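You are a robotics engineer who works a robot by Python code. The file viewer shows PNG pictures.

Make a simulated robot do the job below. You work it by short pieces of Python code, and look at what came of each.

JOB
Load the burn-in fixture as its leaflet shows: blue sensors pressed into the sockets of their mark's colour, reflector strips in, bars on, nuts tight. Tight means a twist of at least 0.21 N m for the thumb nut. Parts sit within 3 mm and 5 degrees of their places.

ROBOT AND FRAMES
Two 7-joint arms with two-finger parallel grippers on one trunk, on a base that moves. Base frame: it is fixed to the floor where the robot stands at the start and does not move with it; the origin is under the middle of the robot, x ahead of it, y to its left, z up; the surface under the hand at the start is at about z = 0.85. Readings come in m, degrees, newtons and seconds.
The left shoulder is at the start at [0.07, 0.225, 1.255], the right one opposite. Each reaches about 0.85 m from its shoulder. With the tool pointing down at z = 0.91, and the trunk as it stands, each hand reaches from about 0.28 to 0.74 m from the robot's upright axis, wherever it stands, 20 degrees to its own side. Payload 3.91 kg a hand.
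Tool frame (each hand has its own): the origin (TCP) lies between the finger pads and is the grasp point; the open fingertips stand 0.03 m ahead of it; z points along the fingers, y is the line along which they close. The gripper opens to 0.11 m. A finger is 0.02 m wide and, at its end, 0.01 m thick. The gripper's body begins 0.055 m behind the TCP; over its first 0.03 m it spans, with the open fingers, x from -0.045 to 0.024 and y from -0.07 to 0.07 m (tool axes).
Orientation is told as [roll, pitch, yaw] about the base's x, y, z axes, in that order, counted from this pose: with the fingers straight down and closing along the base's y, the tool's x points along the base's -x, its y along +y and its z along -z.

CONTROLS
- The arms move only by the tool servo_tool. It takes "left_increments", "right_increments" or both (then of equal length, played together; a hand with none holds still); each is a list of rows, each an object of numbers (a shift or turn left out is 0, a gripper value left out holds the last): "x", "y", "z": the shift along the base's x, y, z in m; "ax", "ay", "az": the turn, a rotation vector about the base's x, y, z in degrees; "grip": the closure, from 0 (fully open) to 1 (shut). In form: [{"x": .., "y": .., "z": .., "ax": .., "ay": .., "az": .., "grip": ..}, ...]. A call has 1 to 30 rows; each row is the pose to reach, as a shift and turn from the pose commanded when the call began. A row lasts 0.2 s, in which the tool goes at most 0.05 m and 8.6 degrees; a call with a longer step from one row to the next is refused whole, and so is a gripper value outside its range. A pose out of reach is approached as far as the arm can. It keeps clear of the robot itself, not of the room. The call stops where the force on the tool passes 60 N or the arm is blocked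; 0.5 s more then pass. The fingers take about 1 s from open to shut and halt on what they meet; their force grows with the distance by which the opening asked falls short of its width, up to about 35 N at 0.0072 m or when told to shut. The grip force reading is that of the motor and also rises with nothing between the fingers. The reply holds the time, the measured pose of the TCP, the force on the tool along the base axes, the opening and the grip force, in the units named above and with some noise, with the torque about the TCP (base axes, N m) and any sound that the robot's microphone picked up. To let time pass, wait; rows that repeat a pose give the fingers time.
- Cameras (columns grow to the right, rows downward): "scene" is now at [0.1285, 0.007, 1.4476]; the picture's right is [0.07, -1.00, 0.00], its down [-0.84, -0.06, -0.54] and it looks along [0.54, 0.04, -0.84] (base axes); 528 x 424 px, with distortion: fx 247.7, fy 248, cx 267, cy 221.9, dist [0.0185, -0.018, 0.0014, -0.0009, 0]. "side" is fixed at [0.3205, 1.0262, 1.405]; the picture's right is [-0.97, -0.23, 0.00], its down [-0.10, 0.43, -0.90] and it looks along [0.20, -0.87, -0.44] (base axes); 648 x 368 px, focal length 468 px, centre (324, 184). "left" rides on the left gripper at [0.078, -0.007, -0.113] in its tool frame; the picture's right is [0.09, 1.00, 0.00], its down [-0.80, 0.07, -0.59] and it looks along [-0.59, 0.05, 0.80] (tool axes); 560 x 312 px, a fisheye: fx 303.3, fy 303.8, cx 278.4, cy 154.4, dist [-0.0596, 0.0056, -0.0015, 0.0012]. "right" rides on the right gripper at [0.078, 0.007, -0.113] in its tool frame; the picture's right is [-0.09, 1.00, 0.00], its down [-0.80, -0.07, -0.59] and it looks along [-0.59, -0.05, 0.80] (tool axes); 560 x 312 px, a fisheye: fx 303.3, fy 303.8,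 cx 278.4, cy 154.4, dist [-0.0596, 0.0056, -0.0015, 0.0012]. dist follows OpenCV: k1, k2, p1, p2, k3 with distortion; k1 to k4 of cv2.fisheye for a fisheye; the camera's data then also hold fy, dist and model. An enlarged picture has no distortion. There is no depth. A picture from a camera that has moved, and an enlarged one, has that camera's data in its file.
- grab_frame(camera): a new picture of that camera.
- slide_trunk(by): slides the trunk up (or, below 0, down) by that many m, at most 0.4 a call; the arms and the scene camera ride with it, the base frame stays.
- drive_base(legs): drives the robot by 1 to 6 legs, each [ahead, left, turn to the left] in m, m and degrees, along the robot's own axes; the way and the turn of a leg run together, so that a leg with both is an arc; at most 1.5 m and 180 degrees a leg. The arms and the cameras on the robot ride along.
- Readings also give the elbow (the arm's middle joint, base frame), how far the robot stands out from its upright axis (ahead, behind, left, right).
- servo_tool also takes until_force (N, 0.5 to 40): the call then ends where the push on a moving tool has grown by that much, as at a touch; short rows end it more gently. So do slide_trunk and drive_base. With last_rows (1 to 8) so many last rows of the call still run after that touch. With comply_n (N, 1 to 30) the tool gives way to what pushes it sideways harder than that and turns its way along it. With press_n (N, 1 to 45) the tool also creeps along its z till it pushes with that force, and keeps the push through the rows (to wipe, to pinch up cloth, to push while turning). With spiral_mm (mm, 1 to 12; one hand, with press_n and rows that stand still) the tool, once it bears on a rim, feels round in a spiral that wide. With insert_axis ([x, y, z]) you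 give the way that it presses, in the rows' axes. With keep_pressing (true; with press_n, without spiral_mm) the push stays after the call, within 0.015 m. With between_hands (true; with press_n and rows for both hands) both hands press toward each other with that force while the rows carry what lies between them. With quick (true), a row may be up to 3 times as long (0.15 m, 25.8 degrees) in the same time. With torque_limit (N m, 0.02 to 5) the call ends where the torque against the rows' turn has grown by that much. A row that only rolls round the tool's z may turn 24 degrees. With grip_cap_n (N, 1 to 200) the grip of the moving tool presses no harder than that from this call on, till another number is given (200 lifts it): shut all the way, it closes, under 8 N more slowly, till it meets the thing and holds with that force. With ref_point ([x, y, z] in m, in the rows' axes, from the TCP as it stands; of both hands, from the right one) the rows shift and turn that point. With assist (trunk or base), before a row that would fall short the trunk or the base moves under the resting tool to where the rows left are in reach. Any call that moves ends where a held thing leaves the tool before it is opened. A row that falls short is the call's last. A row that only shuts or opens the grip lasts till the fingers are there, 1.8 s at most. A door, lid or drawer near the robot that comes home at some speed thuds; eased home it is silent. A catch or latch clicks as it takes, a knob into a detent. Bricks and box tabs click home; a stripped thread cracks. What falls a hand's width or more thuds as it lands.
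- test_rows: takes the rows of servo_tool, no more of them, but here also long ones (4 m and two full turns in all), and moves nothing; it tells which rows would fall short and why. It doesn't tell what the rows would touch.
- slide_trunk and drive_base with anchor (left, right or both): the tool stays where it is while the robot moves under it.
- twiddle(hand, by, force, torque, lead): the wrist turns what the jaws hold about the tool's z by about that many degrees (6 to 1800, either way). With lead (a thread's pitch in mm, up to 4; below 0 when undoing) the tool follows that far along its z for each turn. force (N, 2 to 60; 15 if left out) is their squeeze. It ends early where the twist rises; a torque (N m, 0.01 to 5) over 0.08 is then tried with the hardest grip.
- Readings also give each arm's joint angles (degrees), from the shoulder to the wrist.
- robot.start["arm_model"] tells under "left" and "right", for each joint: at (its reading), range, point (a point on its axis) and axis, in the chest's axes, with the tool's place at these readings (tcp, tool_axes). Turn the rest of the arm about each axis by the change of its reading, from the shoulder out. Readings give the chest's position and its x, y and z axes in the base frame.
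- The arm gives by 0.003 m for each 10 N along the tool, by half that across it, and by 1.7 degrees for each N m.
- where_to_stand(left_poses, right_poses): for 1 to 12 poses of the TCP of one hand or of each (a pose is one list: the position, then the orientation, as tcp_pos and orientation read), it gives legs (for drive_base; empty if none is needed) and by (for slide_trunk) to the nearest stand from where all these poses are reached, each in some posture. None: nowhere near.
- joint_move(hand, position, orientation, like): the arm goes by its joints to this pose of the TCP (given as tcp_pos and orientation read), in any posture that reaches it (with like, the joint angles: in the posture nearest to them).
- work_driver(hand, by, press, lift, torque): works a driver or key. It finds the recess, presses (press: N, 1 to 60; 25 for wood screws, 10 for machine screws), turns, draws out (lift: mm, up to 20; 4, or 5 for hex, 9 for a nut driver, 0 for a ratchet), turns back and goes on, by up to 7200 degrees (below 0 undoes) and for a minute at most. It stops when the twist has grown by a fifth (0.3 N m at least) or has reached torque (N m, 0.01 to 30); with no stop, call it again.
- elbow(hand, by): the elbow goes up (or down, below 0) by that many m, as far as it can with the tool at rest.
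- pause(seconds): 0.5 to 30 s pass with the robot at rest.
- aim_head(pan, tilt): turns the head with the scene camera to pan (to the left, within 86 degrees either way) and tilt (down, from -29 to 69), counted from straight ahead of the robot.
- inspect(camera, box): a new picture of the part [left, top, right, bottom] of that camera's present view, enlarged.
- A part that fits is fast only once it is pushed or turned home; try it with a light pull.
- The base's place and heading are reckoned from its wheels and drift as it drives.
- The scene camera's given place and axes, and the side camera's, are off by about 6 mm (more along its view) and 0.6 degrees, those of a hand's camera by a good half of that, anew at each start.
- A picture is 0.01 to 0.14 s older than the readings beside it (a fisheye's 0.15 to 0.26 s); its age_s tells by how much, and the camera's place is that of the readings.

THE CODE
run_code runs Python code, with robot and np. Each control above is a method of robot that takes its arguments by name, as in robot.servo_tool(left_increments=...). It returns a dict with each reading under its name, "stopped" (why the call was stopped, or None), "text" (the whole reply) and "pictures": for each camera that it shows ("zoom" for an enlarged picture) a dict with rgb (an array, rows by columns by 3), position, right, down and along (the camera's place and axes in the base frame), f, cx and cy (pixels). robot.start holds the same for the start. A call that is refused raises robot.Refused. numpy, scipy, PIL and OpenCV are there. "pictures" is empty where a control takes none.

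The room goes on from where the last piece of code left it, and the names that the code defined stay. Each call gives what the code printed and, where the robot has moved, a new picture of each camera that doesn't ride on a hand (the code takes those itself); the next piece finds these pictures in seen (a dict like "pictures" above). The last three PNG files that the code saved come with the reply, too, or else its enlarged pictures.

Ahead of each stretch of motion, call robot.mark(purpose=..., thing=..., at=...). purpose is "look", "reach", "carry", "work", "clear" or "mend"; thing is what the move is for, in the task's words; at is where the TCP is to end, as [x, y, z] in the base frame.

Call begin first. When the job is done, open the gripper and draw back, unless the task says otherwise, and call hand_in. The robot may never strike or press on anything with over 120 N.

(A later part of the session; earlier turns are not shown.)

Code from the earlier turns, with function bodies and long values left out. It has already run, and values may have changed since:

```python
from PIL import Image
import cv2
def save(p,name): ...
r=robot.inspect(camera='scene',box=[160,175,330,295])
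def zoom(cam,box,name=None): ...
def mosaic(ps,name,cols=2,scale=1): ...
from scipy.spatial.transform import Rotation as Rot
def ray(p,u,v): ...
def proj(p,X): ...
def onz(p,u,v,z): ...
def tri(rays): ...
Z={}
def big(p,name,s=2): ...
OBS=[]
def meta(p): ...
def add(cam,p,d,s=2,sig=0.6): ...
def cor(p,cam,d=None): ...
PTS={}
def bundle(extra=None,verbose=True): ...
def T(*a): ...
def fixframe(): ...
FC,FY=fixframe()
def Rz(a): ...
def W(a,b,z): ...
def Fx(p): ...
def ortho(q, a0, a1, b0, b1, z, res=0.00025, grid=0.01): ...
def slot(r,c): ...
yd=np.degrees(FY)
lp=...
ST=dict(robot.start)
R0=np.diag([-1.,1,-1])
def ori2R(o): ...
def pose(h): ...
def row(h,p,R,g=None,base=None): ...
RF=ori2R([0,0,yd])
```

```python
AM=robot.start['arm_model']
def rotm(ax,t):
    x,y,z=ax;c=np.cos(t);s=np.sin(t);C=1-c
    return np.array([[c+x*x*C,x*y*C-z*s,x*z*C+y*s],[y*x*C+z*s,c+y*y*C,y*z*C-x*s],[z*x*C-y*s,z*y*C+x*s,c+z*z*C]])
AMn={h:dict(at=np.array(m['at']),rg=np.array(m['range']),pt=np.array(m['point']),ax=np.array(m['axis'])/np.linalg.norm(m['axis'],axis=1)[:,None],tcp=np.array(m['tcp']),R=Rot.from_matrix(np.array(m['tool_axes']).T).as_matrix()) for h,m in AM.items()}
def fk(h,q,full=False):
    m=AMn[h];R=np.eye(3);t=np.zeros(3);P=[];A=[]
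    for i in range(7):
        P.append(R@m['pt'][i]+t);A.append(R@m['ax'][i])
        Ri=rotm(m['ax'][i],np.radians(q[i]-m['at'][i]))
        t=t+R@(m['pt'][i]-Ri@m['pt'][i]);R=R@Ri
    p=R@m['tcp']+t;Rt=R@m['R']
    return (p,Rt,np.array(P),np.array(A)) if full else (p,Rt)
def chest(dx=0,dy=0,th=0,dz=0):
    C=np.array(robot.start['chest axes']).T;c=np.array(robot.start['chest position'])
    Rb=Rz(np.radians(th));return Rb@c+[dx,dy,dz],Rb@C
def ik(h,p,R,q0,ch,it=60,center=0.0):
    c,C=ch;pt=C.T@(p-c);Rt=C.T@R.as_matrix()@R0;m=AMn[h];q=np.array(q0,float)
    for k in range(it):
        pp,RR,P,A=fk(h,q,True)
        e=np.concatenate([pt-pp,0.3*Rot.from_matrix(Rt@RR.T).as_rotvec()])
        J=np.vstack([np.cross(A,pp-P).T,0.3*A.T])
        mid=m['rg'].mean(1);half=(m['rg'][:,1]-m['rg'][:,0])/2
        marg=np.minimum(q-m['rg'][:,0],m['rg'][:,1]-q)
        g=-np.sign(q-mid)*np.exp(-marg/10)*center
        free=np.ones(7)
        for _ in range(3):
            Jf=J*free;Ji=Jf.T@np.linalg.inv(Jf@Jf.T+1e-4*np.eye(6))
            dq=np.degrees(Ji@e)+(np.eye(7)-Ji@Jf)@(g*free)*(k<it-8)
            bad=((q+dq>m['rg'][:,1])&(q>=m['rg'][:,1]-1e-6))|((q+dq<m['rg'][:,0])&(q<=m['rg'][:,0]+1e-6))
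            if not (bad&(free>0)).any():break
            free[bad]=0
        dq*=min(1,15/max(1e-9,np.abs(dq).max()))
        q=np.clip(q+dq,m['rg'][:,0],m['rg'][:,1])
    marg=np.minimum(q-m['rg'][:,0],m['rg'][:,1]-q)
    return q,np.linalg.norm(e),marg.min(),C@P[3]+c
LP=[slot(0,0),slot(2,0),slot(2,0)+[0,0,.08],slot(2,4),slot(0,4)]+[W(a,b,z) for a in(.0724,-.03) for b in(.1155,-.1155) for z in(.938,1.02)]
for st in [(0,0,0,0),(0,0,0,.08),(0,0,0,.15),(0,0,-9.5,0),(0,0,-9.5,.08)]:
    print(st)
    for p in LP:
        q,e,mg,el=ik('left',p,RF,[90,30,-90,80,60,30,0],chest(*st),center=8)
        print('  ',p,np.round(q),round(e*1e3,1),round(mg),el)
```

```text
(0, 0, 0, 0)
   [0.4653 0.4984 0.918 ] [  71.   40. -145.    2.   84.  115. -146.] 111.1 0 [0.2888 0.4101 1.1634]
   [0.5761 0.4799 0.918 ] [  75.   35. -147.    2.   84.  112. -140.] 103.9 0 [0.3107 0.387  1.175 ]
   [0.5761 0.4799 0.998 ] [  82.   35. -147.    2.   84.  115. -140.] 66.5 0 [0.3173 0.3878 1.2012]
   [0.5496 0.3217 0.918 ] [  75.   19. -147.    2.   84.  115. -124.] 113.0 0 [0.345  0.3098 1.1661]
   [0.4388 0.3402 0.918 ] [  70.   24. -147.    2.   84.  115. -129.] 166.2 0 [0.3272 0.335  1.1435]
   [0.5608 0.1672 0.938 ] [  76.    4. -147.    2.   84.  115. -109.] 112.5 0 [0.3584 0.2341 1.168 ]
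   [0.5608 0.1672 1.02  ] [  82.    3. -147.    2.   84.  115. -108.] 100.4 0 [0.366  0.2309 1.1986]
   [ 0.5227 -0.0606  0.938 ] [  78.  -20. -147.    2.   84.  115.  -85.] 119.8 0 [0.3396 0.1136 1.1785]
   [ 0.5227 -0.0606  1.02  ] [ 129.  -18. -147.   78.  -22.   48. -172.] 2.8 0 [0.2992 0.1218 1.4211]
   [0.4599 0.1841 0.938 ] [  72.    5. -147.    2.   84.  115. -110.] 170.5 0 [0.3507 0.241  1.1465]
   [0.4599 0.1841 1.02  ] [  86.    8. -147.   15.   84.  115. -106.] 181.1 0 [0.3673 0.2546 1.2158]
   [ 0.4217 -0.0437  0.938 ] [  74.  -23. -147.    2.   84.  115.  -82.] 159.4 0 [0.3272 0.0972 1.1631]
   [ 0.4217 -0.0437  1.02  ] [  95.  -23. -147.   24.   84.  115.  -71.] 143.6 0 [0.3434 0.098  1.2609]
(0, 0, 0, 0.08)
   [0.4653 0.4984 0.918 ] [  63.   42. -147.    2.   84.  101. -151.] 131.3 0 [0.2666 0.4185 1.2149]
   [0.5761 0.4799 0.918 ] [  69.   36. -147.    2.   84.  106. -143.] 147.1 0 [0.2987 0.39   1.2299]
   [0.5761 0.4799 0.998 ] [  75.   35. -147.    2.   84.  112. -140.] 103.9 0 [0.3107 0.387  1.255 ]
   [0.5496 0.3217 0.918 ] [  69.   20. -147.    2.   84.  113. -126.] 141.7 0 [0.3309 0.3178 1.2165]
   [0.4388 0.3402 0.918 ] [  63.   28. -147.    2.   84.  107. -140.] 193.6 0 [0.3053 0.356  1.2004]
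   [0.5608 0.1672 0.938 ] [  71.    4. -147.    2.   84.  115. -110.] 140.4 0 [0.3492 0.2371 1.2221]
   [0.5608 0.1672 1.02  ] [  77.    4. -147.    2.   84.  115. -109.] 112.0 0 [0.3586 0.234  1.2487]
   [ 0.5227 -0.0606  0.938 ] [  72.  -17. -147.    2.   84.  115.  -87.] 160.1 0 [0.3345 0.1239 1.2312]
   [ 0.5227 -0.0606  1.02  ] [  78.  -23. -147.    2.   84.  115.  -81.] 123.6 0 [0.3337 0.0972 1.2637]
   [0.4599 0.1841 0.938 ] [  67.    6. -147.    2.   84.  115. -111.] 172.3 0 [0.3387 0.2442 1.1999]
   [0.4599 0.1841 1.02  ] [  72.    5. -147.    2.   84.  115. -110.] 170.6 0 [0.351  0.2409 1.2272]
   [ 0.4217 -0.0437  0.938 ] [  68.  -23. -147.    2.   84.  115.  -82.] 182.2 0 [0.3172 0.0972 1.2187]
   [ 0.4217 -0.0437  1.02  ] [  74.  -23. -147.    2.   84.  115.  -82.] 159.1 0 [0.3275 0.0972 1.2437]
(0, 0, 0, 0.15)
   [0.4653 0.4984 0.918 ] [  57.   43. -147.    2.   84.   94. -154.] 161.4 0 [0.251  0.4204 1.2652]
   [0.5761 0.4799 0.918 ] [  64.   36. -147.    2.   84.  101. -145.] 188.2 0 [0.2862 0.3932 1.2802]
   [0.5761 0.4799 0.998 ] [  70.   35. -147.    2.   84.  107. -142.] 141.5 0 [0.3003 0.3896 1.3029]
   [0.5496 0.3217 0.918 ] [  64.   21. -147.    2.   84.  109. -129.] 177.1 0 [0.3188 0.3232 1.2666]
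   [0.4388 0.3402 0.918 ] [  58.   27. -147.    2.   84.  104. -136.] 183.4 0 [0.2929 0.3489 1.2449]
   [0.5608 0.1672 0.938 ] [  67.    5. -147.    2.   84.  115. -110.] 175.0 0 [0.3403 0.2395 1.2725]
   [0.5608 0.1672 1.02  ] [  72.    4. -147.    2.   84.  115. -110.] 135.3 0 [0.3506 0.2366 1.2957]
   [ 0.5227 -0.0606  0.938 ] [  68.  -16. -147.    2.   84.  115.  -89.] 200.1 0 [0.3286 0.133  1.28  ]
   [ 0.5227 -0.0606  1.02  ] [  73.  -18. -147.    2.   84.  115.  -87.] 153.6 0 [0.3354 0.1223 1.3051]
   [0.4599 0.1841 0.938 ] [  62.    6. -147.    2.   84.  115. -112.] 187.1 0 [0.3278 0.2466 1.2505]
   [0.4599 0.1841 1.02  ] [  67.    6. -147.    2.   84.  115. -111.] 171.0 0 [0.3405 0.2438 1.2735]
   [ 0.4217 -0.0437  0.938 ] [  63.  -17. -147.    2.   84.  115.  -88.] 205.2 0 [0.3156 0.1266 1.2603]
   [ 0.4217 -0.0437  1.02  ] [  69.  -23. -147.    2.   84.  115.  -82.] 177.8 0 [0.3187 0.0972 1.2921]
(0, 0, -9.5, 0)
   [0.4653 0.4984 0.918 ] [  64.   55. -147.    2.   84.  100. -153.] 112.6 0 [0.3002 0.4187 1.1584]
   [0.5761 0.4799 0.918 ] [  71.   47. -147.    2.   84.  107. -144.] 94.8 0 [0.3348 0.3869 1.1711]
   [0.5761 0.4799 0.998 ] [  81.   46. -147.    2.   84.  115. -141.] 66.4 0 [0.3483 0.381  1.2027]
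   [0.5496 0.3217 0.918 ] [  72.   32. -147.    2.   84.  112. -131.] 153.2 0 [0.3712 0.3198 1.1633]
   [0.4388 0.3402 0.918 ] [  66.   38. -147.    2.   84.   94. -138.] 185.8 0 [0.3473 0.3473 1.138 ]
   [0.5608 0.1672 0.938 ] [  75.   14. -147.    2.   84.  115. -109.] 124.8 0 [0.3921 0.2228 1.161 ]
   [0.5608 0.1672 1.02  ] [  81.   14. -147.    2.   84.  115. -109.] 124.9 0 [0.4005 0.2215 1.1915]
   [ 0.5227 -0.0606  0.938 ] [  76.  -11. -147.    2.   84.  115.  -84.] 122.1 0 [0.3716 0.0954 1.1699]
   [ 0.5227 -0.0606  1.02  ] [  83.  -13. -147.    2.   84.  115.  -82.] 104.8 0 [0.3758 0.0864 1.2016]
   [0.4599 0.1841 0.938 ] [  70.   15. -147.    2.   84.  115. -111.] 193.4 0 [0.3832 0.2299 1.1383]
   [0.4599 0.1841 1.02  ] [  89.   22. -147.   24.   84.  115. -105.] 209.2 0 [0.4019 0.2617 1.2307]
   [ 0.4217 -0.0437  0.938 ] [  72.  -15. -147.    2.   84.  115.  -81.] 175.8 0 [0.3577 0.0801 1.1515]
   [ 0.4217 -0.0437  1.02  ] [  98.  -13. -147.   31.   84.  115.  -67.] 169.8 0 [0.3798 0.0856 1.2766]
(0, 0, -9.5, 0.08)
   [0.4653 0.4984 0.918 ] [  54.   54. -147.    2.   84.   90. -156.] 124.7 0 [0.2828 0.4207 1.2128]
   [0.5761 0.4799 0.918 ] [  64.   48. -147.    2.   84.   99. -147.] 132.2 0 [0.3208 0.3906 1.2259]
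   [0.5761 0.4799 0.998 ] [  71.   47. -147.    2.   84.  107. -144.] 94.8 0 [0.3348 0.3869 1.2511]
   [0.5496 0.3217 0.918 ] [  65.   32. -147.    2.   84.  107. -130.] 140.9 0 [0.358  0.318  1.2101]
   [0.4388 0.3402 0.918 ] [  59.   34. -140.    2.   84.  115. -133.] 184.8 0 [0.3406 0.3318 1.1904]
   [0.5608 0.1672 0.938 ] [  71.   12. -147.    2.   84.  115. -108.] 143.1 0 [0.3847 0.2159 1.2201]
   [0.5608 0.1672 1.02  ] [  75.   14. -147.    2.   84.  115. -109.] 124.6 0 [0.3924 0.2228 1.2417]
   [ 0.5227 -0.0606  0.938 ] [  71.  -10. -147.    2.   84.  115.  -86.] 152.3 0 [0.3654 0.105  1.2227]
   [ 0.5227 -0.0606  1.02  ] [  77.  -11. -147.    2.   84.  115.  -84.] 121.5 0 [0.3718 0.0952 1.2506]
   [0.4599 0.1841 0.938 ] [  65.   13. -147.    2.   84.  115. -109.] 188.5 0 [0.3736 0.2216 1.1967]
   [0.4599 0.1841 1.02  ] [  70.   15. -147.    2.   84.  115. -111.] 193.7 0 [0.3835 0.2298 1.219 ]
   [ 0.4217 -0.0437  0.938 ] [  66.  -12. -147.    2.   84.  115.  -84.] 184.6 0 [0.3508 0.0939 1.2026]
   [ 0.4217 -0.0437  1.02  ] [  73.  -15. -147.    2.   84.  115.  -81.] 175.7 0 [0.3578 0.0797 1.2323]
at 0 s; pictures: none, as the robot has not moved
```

```python
rng=np.random.default_rng(0)
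def sols(h,p,R,ch,n=40):
    out=[];m=AMn[h]
    for k in range(n):
        q,e,mg,el=ik(h,p,R,rng.uniform(m['rg'][:,0],m['rg'][:,1]),ch,it=70,center=8)
        if e<.001 and not any(np.abs(q-o[0]).max()<25 for o in out): out.append((q,mg,el))
    return sorted(out,key=lambda o:-o[1])
for p in [slot(1,2),W(.02,0,.95)]:
    print(p)
    for q,mg,el in sols('left',p,RF,chest()): print('  ',np.round(q),round(mg),el)
for st in [(0,0,0,0),(0,0,0,.08),(0,0,-9.5,.08)]:
    print(st)
    for p in LP:
        q,e,mg,el=ik('left',p,RF,[100,30,-110,80,-70,40,140],chest(*st),center=8)
        print('  ',p,np.round(q),round(e*1e3,1),round(mg),el)
```

```text
[0.5075 0.41   0.918 ]
   [ 103.   57. -124.   81.  -68.   10.  104.] 16 [0.2444 0.4682 1.2829]
   [-58. 136.  20.  86. -44.  25. 119.] 8 [0.2685 0.4276 1.3542]
   [  94.  -13.  110.   80.   72.    7. -167.] 5 [0.367  0.1755 1.2692]
   [  21.    9.   21.   90.    1. -113.  -33.] 2 [0.1949 0.278  0.9862]
   [116.   2. 145.  88.  35.  28. 170.] 2 [0.3471 0.2452 1.3713]
[0.4901 0.0619 0.95  ]
   [ 105.   17. -118.   91.  -66.   14.  154.] 18 [0.3557 0.2942 1.3205]
(0, 0, 0, 0)
   [0.4653 0.4984 0.918 ] [ 103.   69. -123.   79.  -71.    9.   90.] 0.0 13 [0.1928 0.4986 1.2726]
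   [0.5761 0.4799 0.918 ] [  95.   43. -126.   45.  -68.   25.   87.] 0.0 16 [0.3026 0.4156 1.2635]
   [0.5761 0.4799 0.998 ] [ 107.   43. -132.   50.  -75.   29.   86.] 0.0 9 [0.2936 0.4184 1.3103]
   [0.5496 0.3217 0.918 ] [ 101.   43. -124.   77.  -66.   14.  115.] 0.0 18 [0.299  0.4171 1.2888]
   [0.4388 0.3402 0.918 ] [ 105.   64. -124.  104.  -69.    2.  119.] 0.0 15 [0.2147 0.4868 1.2828]
   [0.5608 0.1672 0.938 ] [ 103.   24. -124.   78.  -65.   18.  135.] 0.0 19 [0.3466 0.3307 1.3091]
   [0.5608 0.1672 1.02  ] [ 116.   23. -127.   82.  -67.   27.  137.] 0.0 17 [0.3297 0.3282 1.3667]
   [ 0.5227 -0.0606  0.938 ] [  99.   -8. -117.   62.  -68.   20.  152.] 0.0 15 [0.3636 0.1663 1.2896]
   [ 0.5227 -0.0606  1.02  ] [ 111.   -7. -118.   67.  -69.   31.  156.] 0.0 15 [0.3498 0.1687 1.3517]
   [0.4599 0.1841 0.938 ] [ 107.   39. -123.  105.  -66.    7.  145.] 0.0 18 [0.3076 0.3989 1.3166]
   [0.4599 0.1841 1.02  ] [ 122.   38. -126.  109.  -68.   19.  147.] 0.0 16 [0.2851 0.3964 1.3766]
   [ 0.4217 -0.0437  0.938 ] [  97.    4. -107.   91.  -73.    6.  167.] 0.0 5 [0.37   0.2263 1.2835]
   [ 0.4217 -0.0437  1.02  ] [ 109.    5. -106.   95.  -74.   18.  171.] 0.0 1 [0.3561 0.2305 1.3492]
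(0, 0, 0, 0.08)
   [0.4653 0.4984 0.918 ] [  87.   65. -118.   72.  -60.    8.   90.] 0.0 24 [0.2127 0.4889 1.3187]
   [0.5761 0.4799 0.918 ] [  82.   37. -124.   34.  -61.   27.   86.] 0.0 23 [0.3168 0.3911 1.2894]
   [0.5761 0.4799 0.998 ] [  95.   43. -126.   45.  -68.   25.   87.] 0.0 16 [0.3026 0.4156 1.3435]
   [0.5496 0.3217 0.918 ] [  88.   40. -120.   69.  -60.    9.  112.] 0.0 24 [0.3102 0.4054 1.3178]
   [0.4388 0.3402 0.918 ] [  89.   61. -118.   97.  -61.   -4.  115.] 0.0 23 [0.2313 0.4782 1.3221]
   [0.5608 0.1672 0.938 ] [  91.   22. -120.   70.  -62.   11.  131.] 0.0 22 [0.3549 0.3225 1.3302]
   [0.5608 0.1672 1.02  ] [ 104.   24. -124.   78.  -65.   18.  135.] 0.0 19 [0.3463 0.3308 1.3906]
   [ 0.5227 -0.0606  0.938 ] [  86.  -10. -116.   52.  -67.   12.  146.] 0.0 13 [0.3617 0.1548 1.3053]
   [ 0.5227 -0.0606  1.02  ] [  99.   -8. -117.   63.  -68.   21.  153.] 0.0 15 [0.3635 0.1665 1.3712]
   [0.4599 0.1841 0.938 ] [  93.   38. -119.   98.  -62.   -2.  140.] 0.0 22 [0.3191 0.3938 1.3363]
   [0.4599 0.1841 1.02  ] [ 108.   39. -123.  105.  -66.    8.  145.] 0.0 18 [0.3072 0.3989 1.3981]
   [ 0.4217 -0.0437  0.938 ] [  84.    3. -109.   83.  -70.   -3.  161.] 0.0 11 [0.3692 0.2199 1.299 ]
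   [ 0.4217 -0.0437  1.02  ] [  97.    4. -107.   91.  -73.    7.  168.] 0.0 4 [0.3698 0.2265 1.3651]
(0, 0, -9.5, 0.08)
   [0.4653 0.4984 0.918 ] [  86.   82. -116.   78.  -60.    5.   88.] 0.0 24 [0.2149 0.4899 1.3216]
   [0.5761 0.4799 0.918 ] [  84.   57. -120.   49.  -60.   19.   88.] 0.0 24 [0.3194 0.4202 1.3053]
   [0.5761 0.4799 0.998 ] [  99.   62. -124.   57.  -70.   18.   87.] 0.0 14 [0.3026 0.4374 1.3475]
   [0.5496 0.3217 0.918 ] [  88.   58. -118.   79.  -61.    5.  113.] 0.0 23 [0.3193 0.4218 1.3204]
   [0.4388 0.3402 0.918 ] [  87.   78. -116.  103.  -61.   -7.  114.] 0.0 23 [0.2333 0.4821 1.3211]
   [0.5608 0.1672 0.938 ] [  92.   39. -120.   81.  -62.    6.  133.] 0.0 22 [0.3762 0.3431 1.3333]
   [0.5608 0.1672 1.02  ] [ 106.   41. -124.   89.  -67.   13.  137.] 0.0 17 [0.366  0.3518 1.3893]
   [ 0.5227 -0.0606  0.938 ] [  87.    7. -114.   68.  -67.    6.  153.] 0.0 17 [0.4048 0.1764 1.3126]
   [ 0.5227 -0.0606  1.02  ] [ 100.    8. -115.   76.  -69.   15.  158.] 0.0 14 [0.4036 0.1858 1.3763]
   [0.4599 0.1841 0.938 ] [  92.   54. -119.  106.  -63.   -6.  141.] 0.0 21 [0.3345 0.4059 1.3316]
   [0.4599 0.1841 1.02  ] [ 109.   55. -124.  114.  -69.    3.  146.] 0.0 15 [0.3218 0.4135 1.3856]
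   [ 0.4217 -0.0437  0.938 ] [  82.   16. -106.   93.  -72.   -8.  166.] 0.0 6 [0.4037 0.2272 1.2907]
   [ 0.4217 -0.0437  1.02  ] [  94.   18. -104.  100.  -77.    1.  172.] 0.0 0 [0.4061 0.2345 1.3485]
at 0 s; pictures: none, as the robot has not moved
```

```python
q0=np.array(ST['left_joint angles']);c,C=chest()
for tgt in [slot(2,4)+[0,0,.13], slot(1,4)+[0,0,.14]]:
    q1,e,mg,el=ik('left',tgt,RF,[100,30,-110,80,-70,40,140],chest(),center=8);print(tgt,np.round(q1),mg)
    for s in np.linspace(0,1,9):
        p,R,P,A=fk('left',q0+(q1-q0)*s,True);print('  ',C@p+c,(C@R)[:,2],C@P[3]+c)
sc=cor(robot.start['pictures']['scene'],'scene');sd=cor(robot.start['pictures']['side'],'side')
for a,b in [((131.5,51),(48,151)),((263,80),(227,91)),((135,151),(131,309)),((246,187),(285,206))]:
    print(tri([ray(sc,*a),ray(sd,*b)]))
Z['sc_rack']=zoom('scene',[325,180,425,320]);Z['sd_rack']=zoom('side',[315,120,450,190])
big(Z['sc_rack'],'a.png',2.5);big(Z['sd_rack'],'b.png',2)
ps=[zoom('side',b) for b in ([205,103,255,158],[165,215,220,258])];mosaic(ps,'c.png',2,1.3)
```

```text
[0.5496 0.3217 1.048 ] [ 122.   41. -133.   82.  -73.   26.  116.] 10.620867875049257
   [0.3749 0.3427 1.172 ] [ 0.0015  0.0002 -1.    ] [0.1058 0.4636 1.4334]
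   [0.3747 0.3905 1.1542] [ 0.0765 -0.1899 -0.9788] [0.0665 0.4956 1.3845]
   [0.3818 0.4036 1.1155] [ 0.1253 -0.3755 -0.9183] [0.0565 0.5162 1.3258]
   [0.4016 0.3818 1.0715] [ 0.121  -0.5255 -0.8421] [0.0765 0.5245 1.2724]
   [0.4286 0.3362 1.0355] [ 0.06   -0.6113 -0.7891] [0.12   0.5205 1.2379]
   [0.4549 0.2871 1.0118] [-0.0297 -0.6085 -0.793 ] [0.1752 0.5053 1.2312]
   [0.4799 0.2579 1.    ] [-0.0971 -0.5023 -0.8592] [0.228  0.4806 1.2545]
   [0.5105 0.2673 1.0059] [-0.0926 -0.2927 -0.9517] [0.2652 0.4484 1.3037]
   [0.5496 0.3217 1.048 ] [ 0. -0. -1.] [0.2771 0.4106 1.3694]
[0.4943 0.3309 1.058 ] [ 130.   51. -134.   97.  -76.   23.  120.] 7.993579995148821
   [0.3749 0.3427 1.172 ] [ 0.0015  0.0002 -1.    ] [0.1058 0.4636 1.4334]
   [0.3686 0.3892 1.1564] [ 0.0725 -0.1551 -0.9852] [0.0632 0.4928 1.3899]
   [0.3701 0.4015 1.1222] [ 0.1191 -0.3182 -0.9405] [0.0483 0.513  1.3359]
   [0.3846 0.3812 1.0842] [ 0.1203 -0.4572 -0.8812] [0.062  0.5233 1.2858]
   [0.4067 0.3399 1.054 ] [ 0.0723 -0.5406 -0.8382] [0.0986 0.5237 1.2527]
   [0.4286 0.2961 1.0351] [-0.0018 -0.5423 -0.8402] [0.147  0.5151 1.2454]
   [0.4481 0.2703 1.0258] [-0.0595 -0.4481 -0.892 ] [0.1937 0.4985 1.2663]
   [0.4696 0.2793 1.0292] [-0.0616 -0.2603 -0.9636] [0.2256 0.4757 1.3119]
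   [0.4943 0.3309 1.058 ] [ 0. -0. -1.] [0.2332 0.448  1.3732]
(array([0.9251, 0.441 , 1.1137]), [np.float64(0.00034771464735194586), np.float64(0.00034771464735155945)])
(array([0.7875, 0.0411, 1.1142]), [np.float64(0.0009686078267292392), np.float64(0.0009686078267294412)])
(array([0.7872, 0.4976, 0.8553]), [np.float64(0.003297190374443623), np.float64(0.0032971903744437535)])
(array([0.6429, 0.0887, 0.8543]), [np.float64(0.000975051419113121), np.float64(0.0009750514191129298)])
at 0 s; pictures: a.png, b.png, c.png
```

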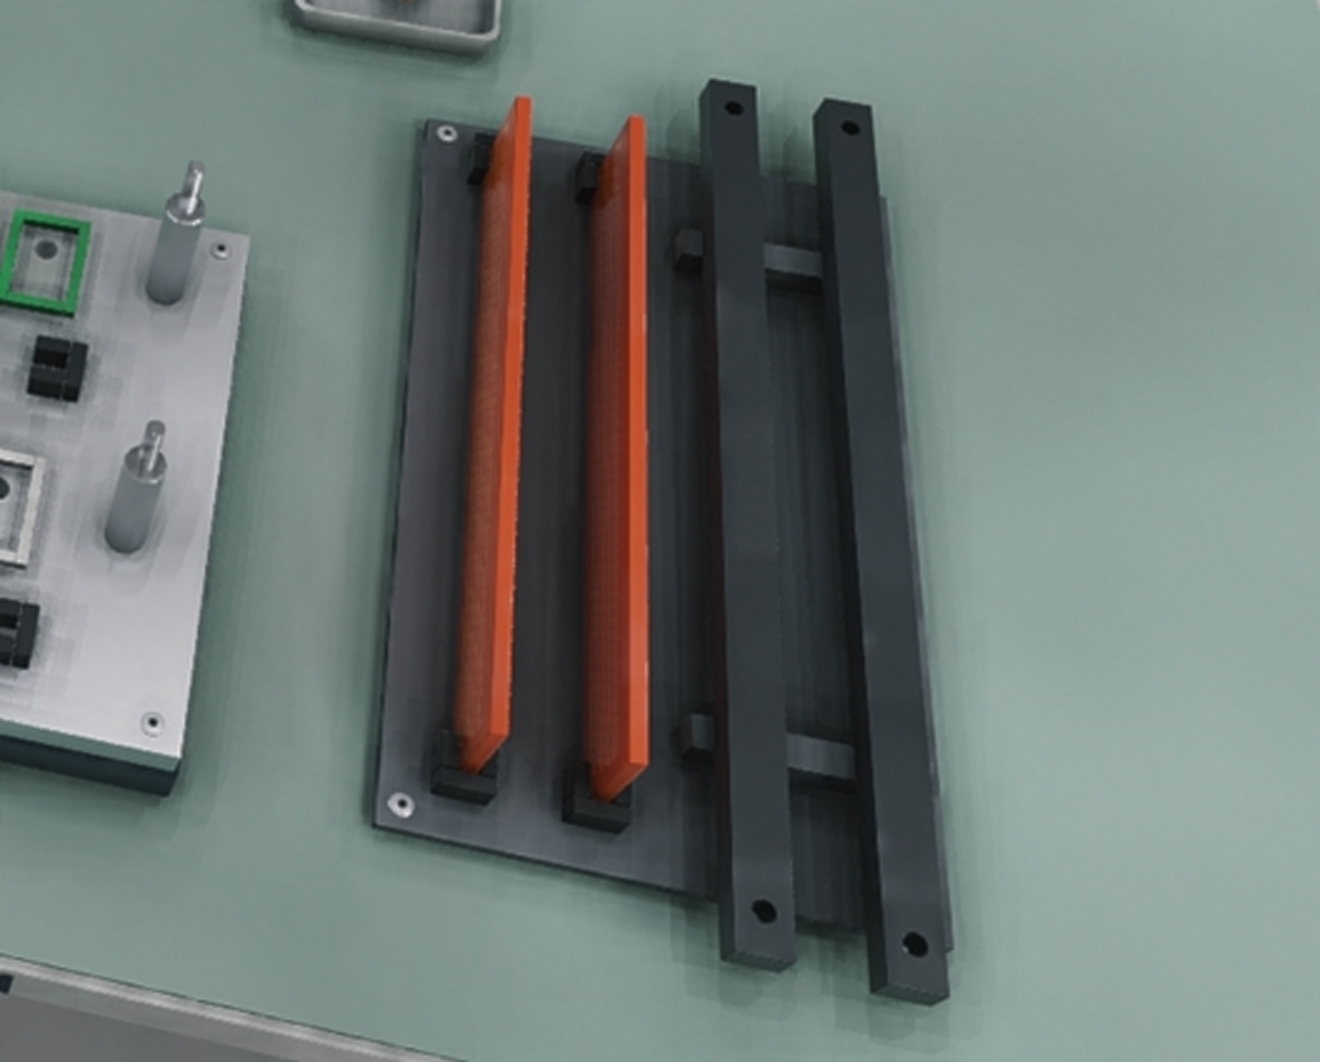

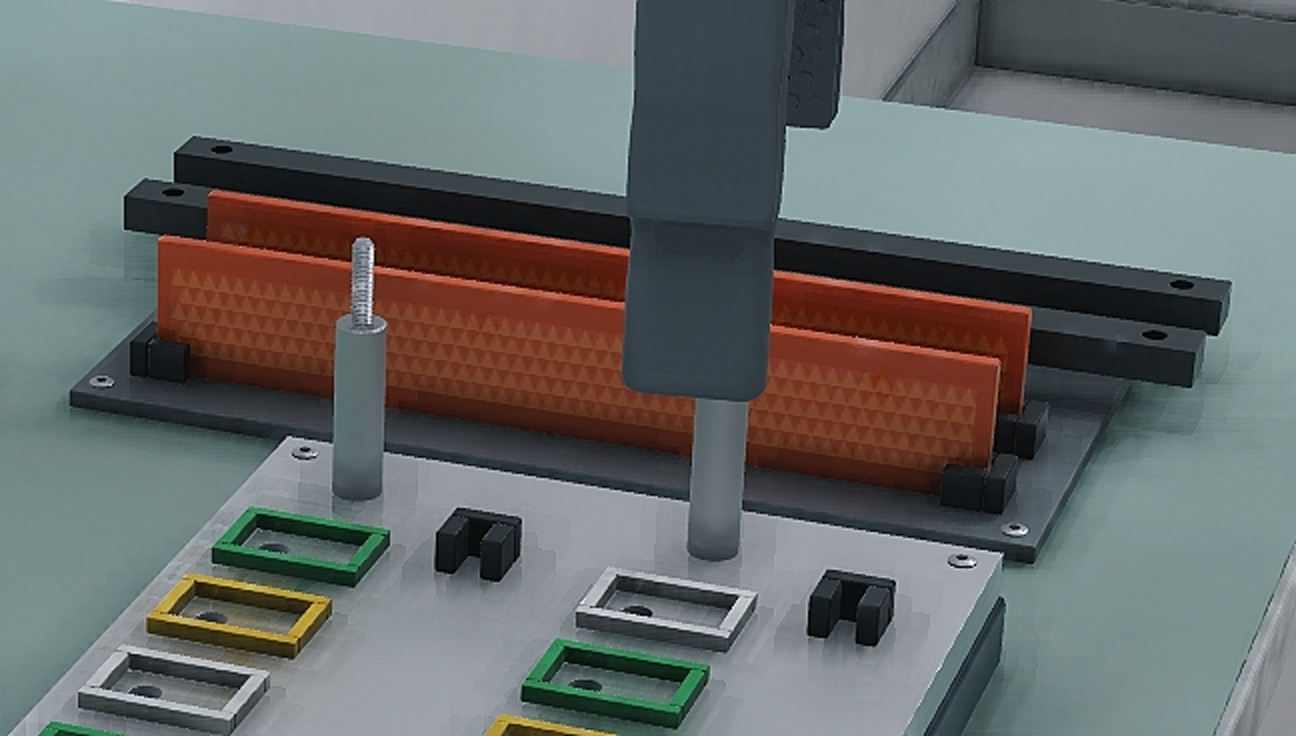

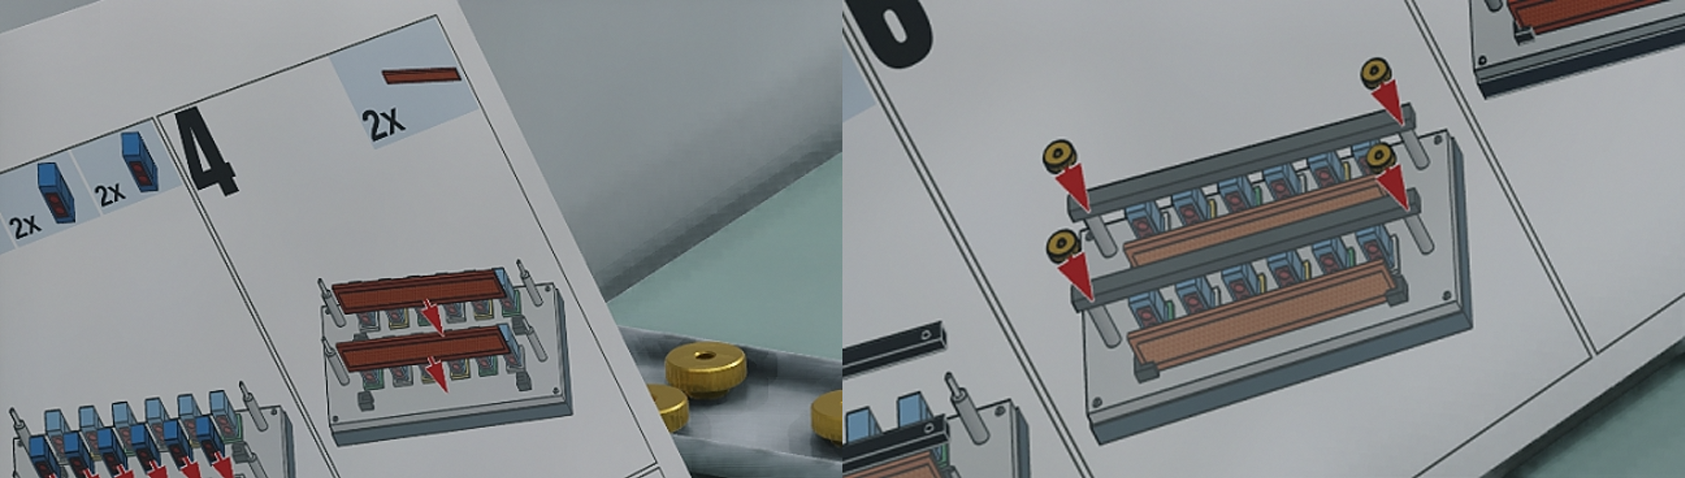

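```python
LOG=[]
def upd(r):
    for k,v in r.items():
        if k not in('pictures','text'): ST[k]=v
    LOG.append({k:v for k,v in r.items() if k!='pictures'})
    return r
def brief(r,h):
    p=np.array(r[h+'_tcp_pos'])
    print('t=%.1f'%r['time'],h,'fix',np.round(Fx(p)*1e3,1),'ori',r[h+'_orientation'],'F',r[h+'_force'],'M',r[h+'_moment'],'gap',r[h+'_finger_gap'],'gf',r[h+'_grasp_force'],'stop',r['stopped'])
    ex=[l for l in r['text'].split('\n') if not l.startswith(('left_','right_','time','trunk travel','robot x','stands out','chest','head pan'))]
    if ex: print('   ',ex)
fl=lambda a:[float(x) for x in a]
tgt=slot(2,4)+[0,0,.18]
q1,e,mg,el=ik('left',tgt,RF,[100,30,-110,80,-70,40,140],chest(),center=8);print(tgt,np.round(q1),mg)
low=9
for s in np.linspace(0,1,21):
    p,R=fk('left',q0+(q1-q0)*s)
    for v in([0,.065,.03],[0,-.065,.03],[.11,0,-.1]): low=min(low,(C@(p+R@v)+c)[2])
print('lowest',low)
assert low>0.98 and mg>3
robot.mark(purpose='reach',thing='green-marked blue sensor',at=fl(slot(2,4)+[0,0,.005]))
r=upd(robot.joint_move(hand='left',position=fl(tgt),orientation=[0,0,float(yd)],like=fl(q1)));print(r['text'])
```

```text
[0.5496 0.3217 1.098 ] [ 129.   38. -136.   81.  -76.   32.  115.] 7.953104696085603
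lowest 0.9667132860249465
Traceback (most recent call last):
  File "code15", line 21, in <module>
    assert low>0.98 and mg>3
           ^^^^^^^^^^^^^^^^^
AssertionError
at 0 s; pictures: none, as the robot has not moved
```

```python
tgt=slot(2,4)+[-.015,.01,.205]
q1,e,mg,el=ik('left',tgt,RF,[100,30,-110,80,-70,40,140],chest(),center=8);print(tgt,np.round(q1),mg)
low=9
for s in np.linspace(0,1,21):
    p,R=fk('left',q0+(q1-q0)*s)
    for v in([0,.065,.03],[0,-.065,.03],[.11,0,-.1]): low=min(low,(C@(p+R@v)+c)[2])
print('lowest',low)
assert low>0.98 and mg>3
robot.mark(purpose='reach',thing='green-marked blue sensor',at=fl(slot(2,4)+[0,0,.005]))
r=upd(robot.joint_move(hand='left',position=fl(tgt),orientation=[0,0,float(yd)],like=fl(q1)));print(r['text'])
p=robot.grab_frame(camera='left')['pictures']['left'];big(p,'a.png',2)
```

```text
[0.5346 0.3317 1.123 ] [ 135.   40. -138.   84.  -78.   34.  113.] 5.8317858420632405
lowest 0.9836203862625572
time: 6.1
left_tcp_pos: [0.5341, 0.332, 1.1215]
left_orientation: [-0.2, 0.2, -9.6]
left_force: [-0.2, -0.1, 0.3]
left_moment: [0.01, -0.03, 0.03]
left_finger_gap: 0.1101
left_grasp_force: 0.0
left_joint angles: [136.2, 39.9, -139.5, 85.2, -77.5, 34.9, 114.4]
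left_elbow: [0.2461, 0.408, 1.4152]
right_tcp_pos: [0.5405, -0.0733, 1.177]
right_orientation: [-0.1, 0.1, 0.1]
right_force: [0.1, 0.7, -0.4]
right_moment: [0.01, 0.0, -0.03]
right_finger_gap: 0.11
right_grasp_force: 0.1
right_joint angles: [129.2, 10.5, -117.8, 74.3, -83.6, 41.8, 146.5]
right_elbow: [0.3079, -0.261, 1.4349]
trunk travel left (down, up): [-0.75, 0.19]
robot x, y, heading: [-0.0027, 0.0004, 0.0]
stands out: [0.593, 0.265, 0.489, 0.339]
chest position: [0.0048, 0.0016, 1.254]
chest axes: [[1.0, 0.0, -0.0045], [0.0, 1.0, -0.0011], [0.0045, 0.0011, 1.0]]
head pan, tilt: [4.0, 57.0]
at 6 s; pictures: scene, side, a.png
```

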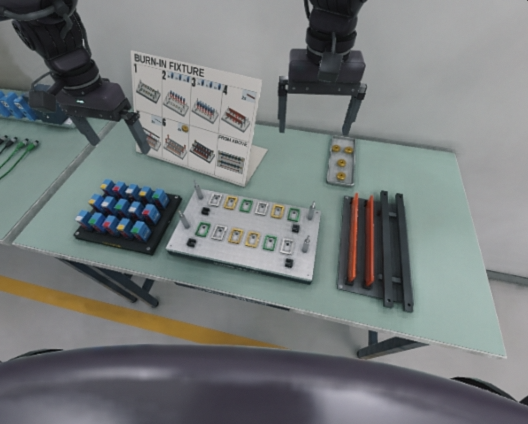

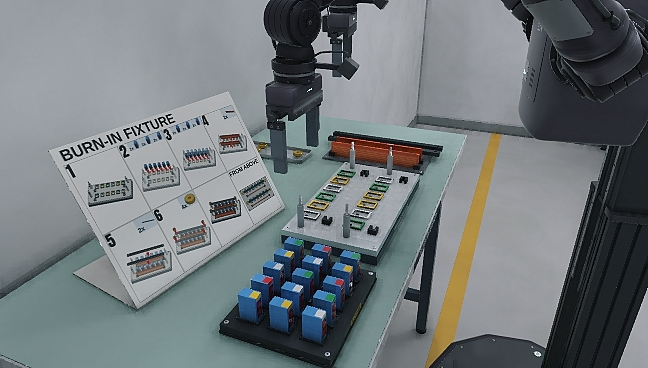

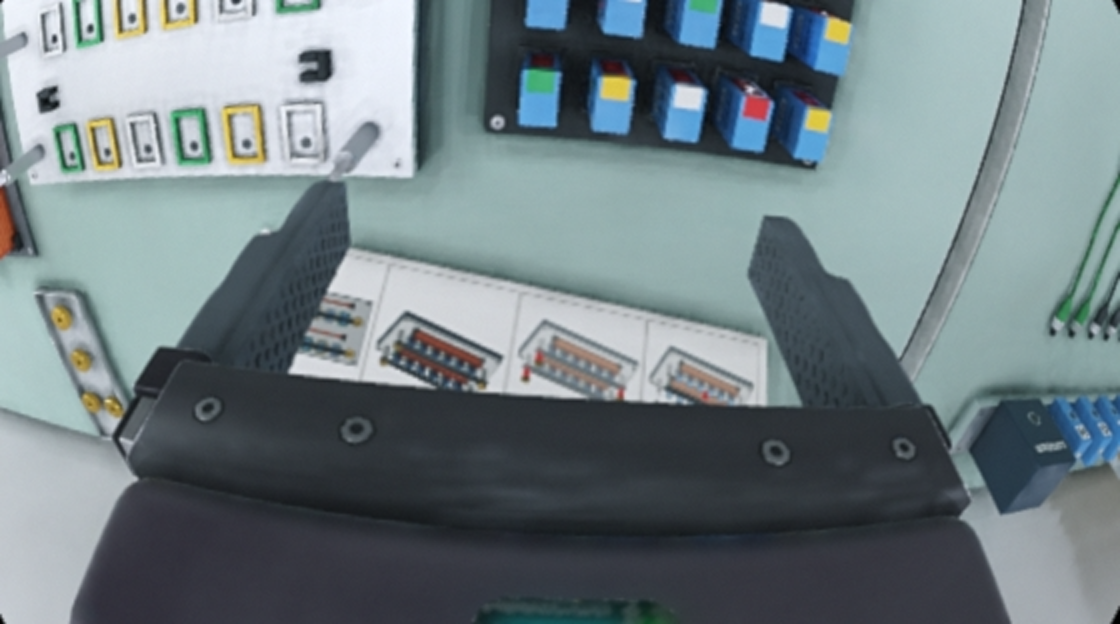

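```python
def patch(q,X,half=.010,res=.0002):
    n=int(round(2*half/res));g=half-(np.arange(n)+.5)*res
    BB,AA=np.meshgrid(g,g)
    P=np.stack([AA.ravel(),BB.ravel(),0*AA.ravel()],1)@Rz(FY).T+X
    uv=proj(q,P).reshape(n,n,2).astype(np.float32)-0.5
    H,Wd=q['rgb'].shape[:2]
    ok=uv.min()>0 and uv[...,0].max()<Wd-1 and uv[...,1].max()<H-1
    return cv2.remap(q['rgb'],uv[...,0],uv[...,1],cv2.INTER_CUBIC),ok,AA,BB
def findhole(q,X,rad,half=.009,res=.0002):
    im,ok,AA,BB=patch(q,X,half,res)
    if not ok: return None
    g=cv2.GaussianBlur(im.astype(np.float32).mean(2),(0,0),1)
    k=int(round(rad*1.35/res));yy,xx=np.mgrid[-k:k+1,-k:k+1];rr=np.hypot(xx,yy)*res
    t=np.clip((rr-rad)/res/2+.5,0,1).astype(np.float32);m=(rr<=rad*1.35).astype(np.float32)
    t=(t-(t*m).sum()/m.sum())*m
    cc=cv2.filter2D(g,-1,t,borderType=cv2.BORDER_REPLICATE)
    mu=cv2.filter2D(g,-1,m/m.sum());var=cv2.filter2D(g*g,-1,m/m.sum())-mu*mu
    ncc=cc/np.sqrt(np.maximum(var,20)*m.sum()*(t*t).sum())
    s=ncc[k:-k,k:-k];i,j=np.unravel_index(s.argmax(),s.shape);i+=k;j+=k
    di=.5*(ncc[i-1,j]-ncc[i+1,j])/(ncc[i-1,j]-2*ncc[i,j]+ncc[i+1,j]);dj=.5*(ncc[i,j-1]-ncc[i,j+1])/(ncc[i,j-1]-2*ncc[i,j]+ncc[i,j+1])
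    da=AA[i,j]-np.clip(di,-1,1)*res;db=BB[i,j]-np.clip(dj,-1,1)*res
    v=im.copy();cv2.circle(v,(int(round(j+dj)),int(round(i+di))),int(rad/res)+3,(255,0,255),1)
    return X+Rz(FY)@[da,db,0],float(ncc[i,j]),v,np.array([da,db])
def track(p,cam,names,thr=.85,commit=True,half=.009):
    q=cor(p,cam);vis=[];out={}
    for n in names:
        X=PTS[n]
        if (X-q['position'])@q['along']<.02: continue
        rad=.004 if n[0] in'FN' else .0014
        f=findhole(q,X,rad,half if rad>.003 else half-.003)
        if f is None: continue
        v=cv2.resize(f[2],(120,120));cv2.putText(v,'%s %.2f'%(n,f[1]),(2,12),0,.42,(255,255,0) if f[1]>thr else(255,0,0),1);vis.append(v)
        if f[1]>thr:
            u=proj(q,f[0])[0];out[n]=f[3]
            pxmm=p['f']/np.linalg.norm(X-q['position'])*1e-3
            if commit: OBS.append((cam,meta(p),n,u[0],u[1],max(.4,.1*pxmm)))
    return out,vis
HOLES=[r+str(i) for r in'FN' for i in range(6)];SCR=['sFL','sFR','sNL','sNR','tFR','tNL','tNR']
print(meta(p))
Z['l1_a']=zoom('left',[10,0,260,100]);Z['l1_b']=zoom('left',[230,0,440,100])
V=[]
for k in('l1_a','l1_b'):
    o,v=track(Z[k],'left',HOLES+SCR,commit=False);V+=v;print({n:np.round(d*1e3,2) for n,d in o.items()})
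for k,cam in(('r_fix','right'),('l_fix','left'),('sc_fixR','scene')):
    o,v=track(Z[k],cam,HOLES+SCR,commit=False);V+=v;print({n:np.round(d*1e3,2) for n,d in o.items()})
mosaic(V,'a.png',12)
Image.fromarray(ortho(cor(Z['l1_b'],'left'),-0.04,0.07,0.23,0.46,0.918,0.0002)).save('b.png')
```

```text
{'position': array([0.4579, 0.3368, 1.2338]), 'right': array([ 0.0789,  0.9969, -0.0036]), 'down': array([ 0.8056, -0.0616,  0.5893]), 'along': array([ 0.5872, -0.0494, -0.808 ]), 'f': 303.3, 'cx': 278.4, 'cy': 154.4, 'fy': 303.8, 'dist': array([-0.0596,  0.0056, -0.0015,  0.0012]), 'model': 'fisheye', 'age_s': 0.159}
{'F0': array([0.49, 0.38]), 'F1': array([0.81, 0.56]), 'F2': array([0.71, 0.99]), 'F3': array([0.92, 1.3 ]), 'F4': array([1.1 , 1.83]), 'F5': array([1.22, 2.07]), 'N0': array([1.47, 0.05]), 'N1': array([1.73, 0.4 ]), 'N2': array([1.82, 0.67]), 'N3': array([1.93, 1.05]), 'N4': array([1.89, 1.29]), 'N5': array([1.92, 1.45]), 'sFL': array([ 0.66, -0.52]), 'sFR': array([1.64, 1.32]), 'sNL': array([ 1.5 , -0.84]), 'tFR': array([ 0.61, -0.4 ])}
{'tFR': array([ 0.61, -0.63])}
{'F0': array([0.28, 0.22]), 'F1': array([0.41, 0.07]), 'F2': array([0.23, 0.12]), 'F3': array([0.34, 0.15]), 'F4': array([0.45, 0.25]), 'F5': array([0.42, 0.2 ]), 'N0': array([0.36, 0.16]), 'N1': array([0.53, 0.17]), 'N2': array([0.41, 0.18]), 'N3': array([0.39, 0.3 ]), 'N4': array([0.3, 0.3]), 'N5': array([0.23, 0.17]), 'sFL': array([0.42, 0.97]), 'sFR': array([0.48, 0.2 ]), 'tFR': array([0.35, 1.06])}
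{'F2': array([0.38, 0.02]), 'F3': array([0.45, 0.09]), 'F4': array([0.51, 0.27]), 'F5': array([0.51, 0.31]), 'N0': array([0.47, 0.06]), 'N1': array([0.64, 0.14]), 'N2': array([0.61, 0.13]), 'N3': array([0.62, 0.24]), 'N4': array([0.45, 0.18]), 'N5': array([0.42, 0.14]), 'sFL': array([ 1.24, -0.43]), 'sNL': array([ 0.58, -0.13]), 'sNR': array([ 0.71, -0.64])}
{'F1': array([-0.03, -0.42]), 'F2': array([-0.27, -0.38]), 'F3': array([-0.12, -0.31]), 'F4': array([-0.03, -0.18]), 'F5': array([-0.08, -0.18]), 'N2': array([-0.04, -0.23]), 'N3': array([-0.05, -0.11]), 'N4': array([-0.07, -0.13]), 'N5': array([-0.18, -0.18]), 'sFR': array([ 0.51, -0.09]), 'sNR': array([ 0.11, -0.17])}
at 6 s; pictures: a.png, b.png
```

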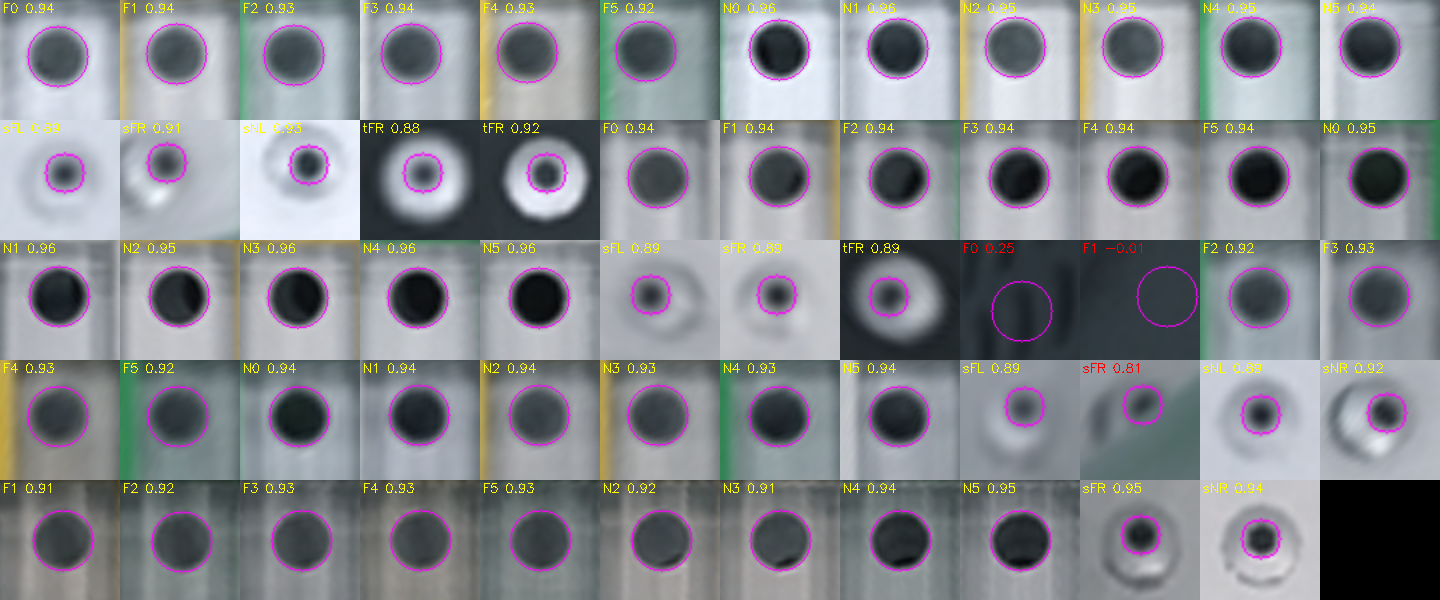

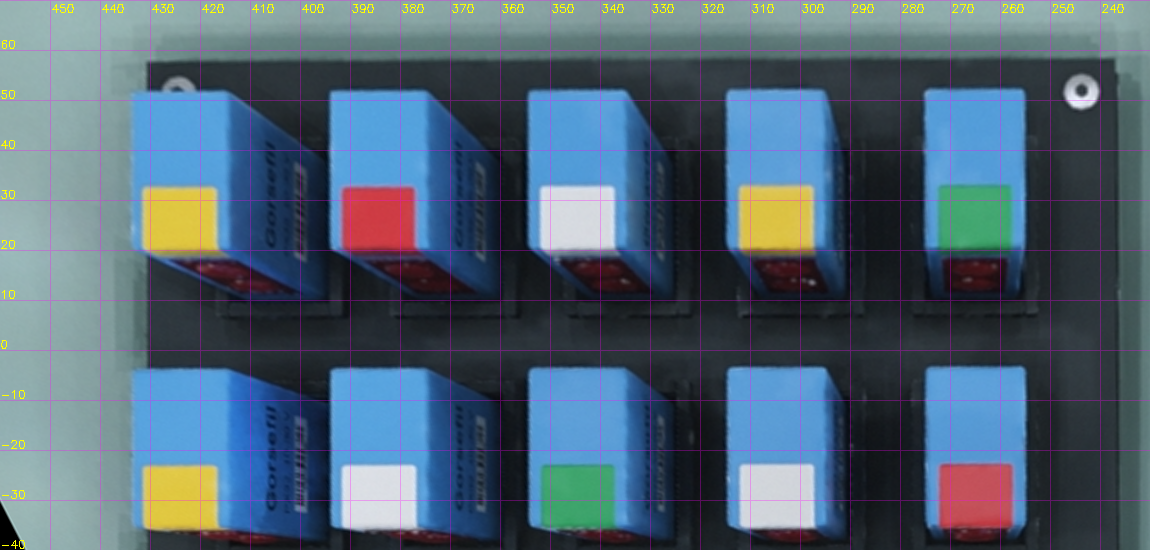

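```python
for i in range(3):
    r=robot.grab_frame(camera='left');print(r.keys(),r['text'],r['pictures']['left']['position'],r['pictures']['left']['along'])
r=robot.grab_frame(camera='right');print(r['pictures']['right']['position'],r['pictures']['right']['along'])
print(meta(seen['scene']))
def cam_in_tool(p,h,rd):
    R=ori2R(rd[h+'_orientation']).as_matrix()@R0
    return R.T@(p['position']-np.array(rd[h+'_tcp_pos'])),R.T@np.stack([p['right'],p['down'],p['along']],1)
print(cam_in_tool(robot.start['pictures']['left'],'left',robot.start))
print(cam_in_tool(robot.start['pictures']['right'],'right',robot.start))
print(cam_in_tool(p,'left',ST))
Z['l1_f1']=zoom('left',[120,75,200,145]);Z['l1_f2']=zoom('left',[355,90,435,160])
mosaic([Z['l1_f1'],Z['l1_f2']],'a.png',2,1.5)
```

```text
dict_keys(['stopped', 'text', 'taken', 'pictures']) taken [0.4579 0.3368 1.2338] [ 0.5872 -0.0494 -0.808 ]
dict_keys(['stopped', 'text', 'taken', 'pictures']) taken [0.4579 0.3368 1.2338] [ 0.5872 -0.0494 -0.808 ]
dict_keys(['stopped', 'text', 'taken', 'pictures']) taken [0.4579 0.3368 1.2338] [ 0.5872 -0.0494 -0.808 ]
[ 0.4627 -0.0653  1.2918] [ 0.5918 -0.0534 -0.8043]
{'position': array([0.1296, 0.0067, 1.447 ]), 'right': array([ 0.0689, -0.9976,  0.0008]), 'down': array([-0.8388, -0.0584, -0.5412]), 'along': array([ 0.54  ,  0.0366, -0.8409]), 'f': 247.7, 'cx': 267.0, 'cy': 221.9, 'fy': 248.0, 'dist': array([ 0.0185, -0.018 ,  0.0014, -0.0009,  0.    ]), 'model': 'radial', 'age_s': 0.045}
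(array([ 0.0789, -0.0079, -0.113 ]), array([[ 0.0866, -0.8004, -0.5932],
       [ 0.9962,  0.0693,  0.0519],
       [-0.0003, -0.5954,  0.8034]]))
(array([ 0.078 ,  0.0077, -0.1148]), array([[-0.0886, -0.8008, -0.5925],
       [ 0.996 , -0.0715, -0.0523],
       [-0.0006, -0.5948,  0.8039]]))
(array([ 0.0763, -0.0084, -0.112 ]), array([[ 0.0884, -0.8025, -0.59  ],
       [ 0.9961,  0.0715,  0.052 ],
       [ 0.0004, -0.5924,  0.8058]]))
at 6 s; pictures: a.png
```

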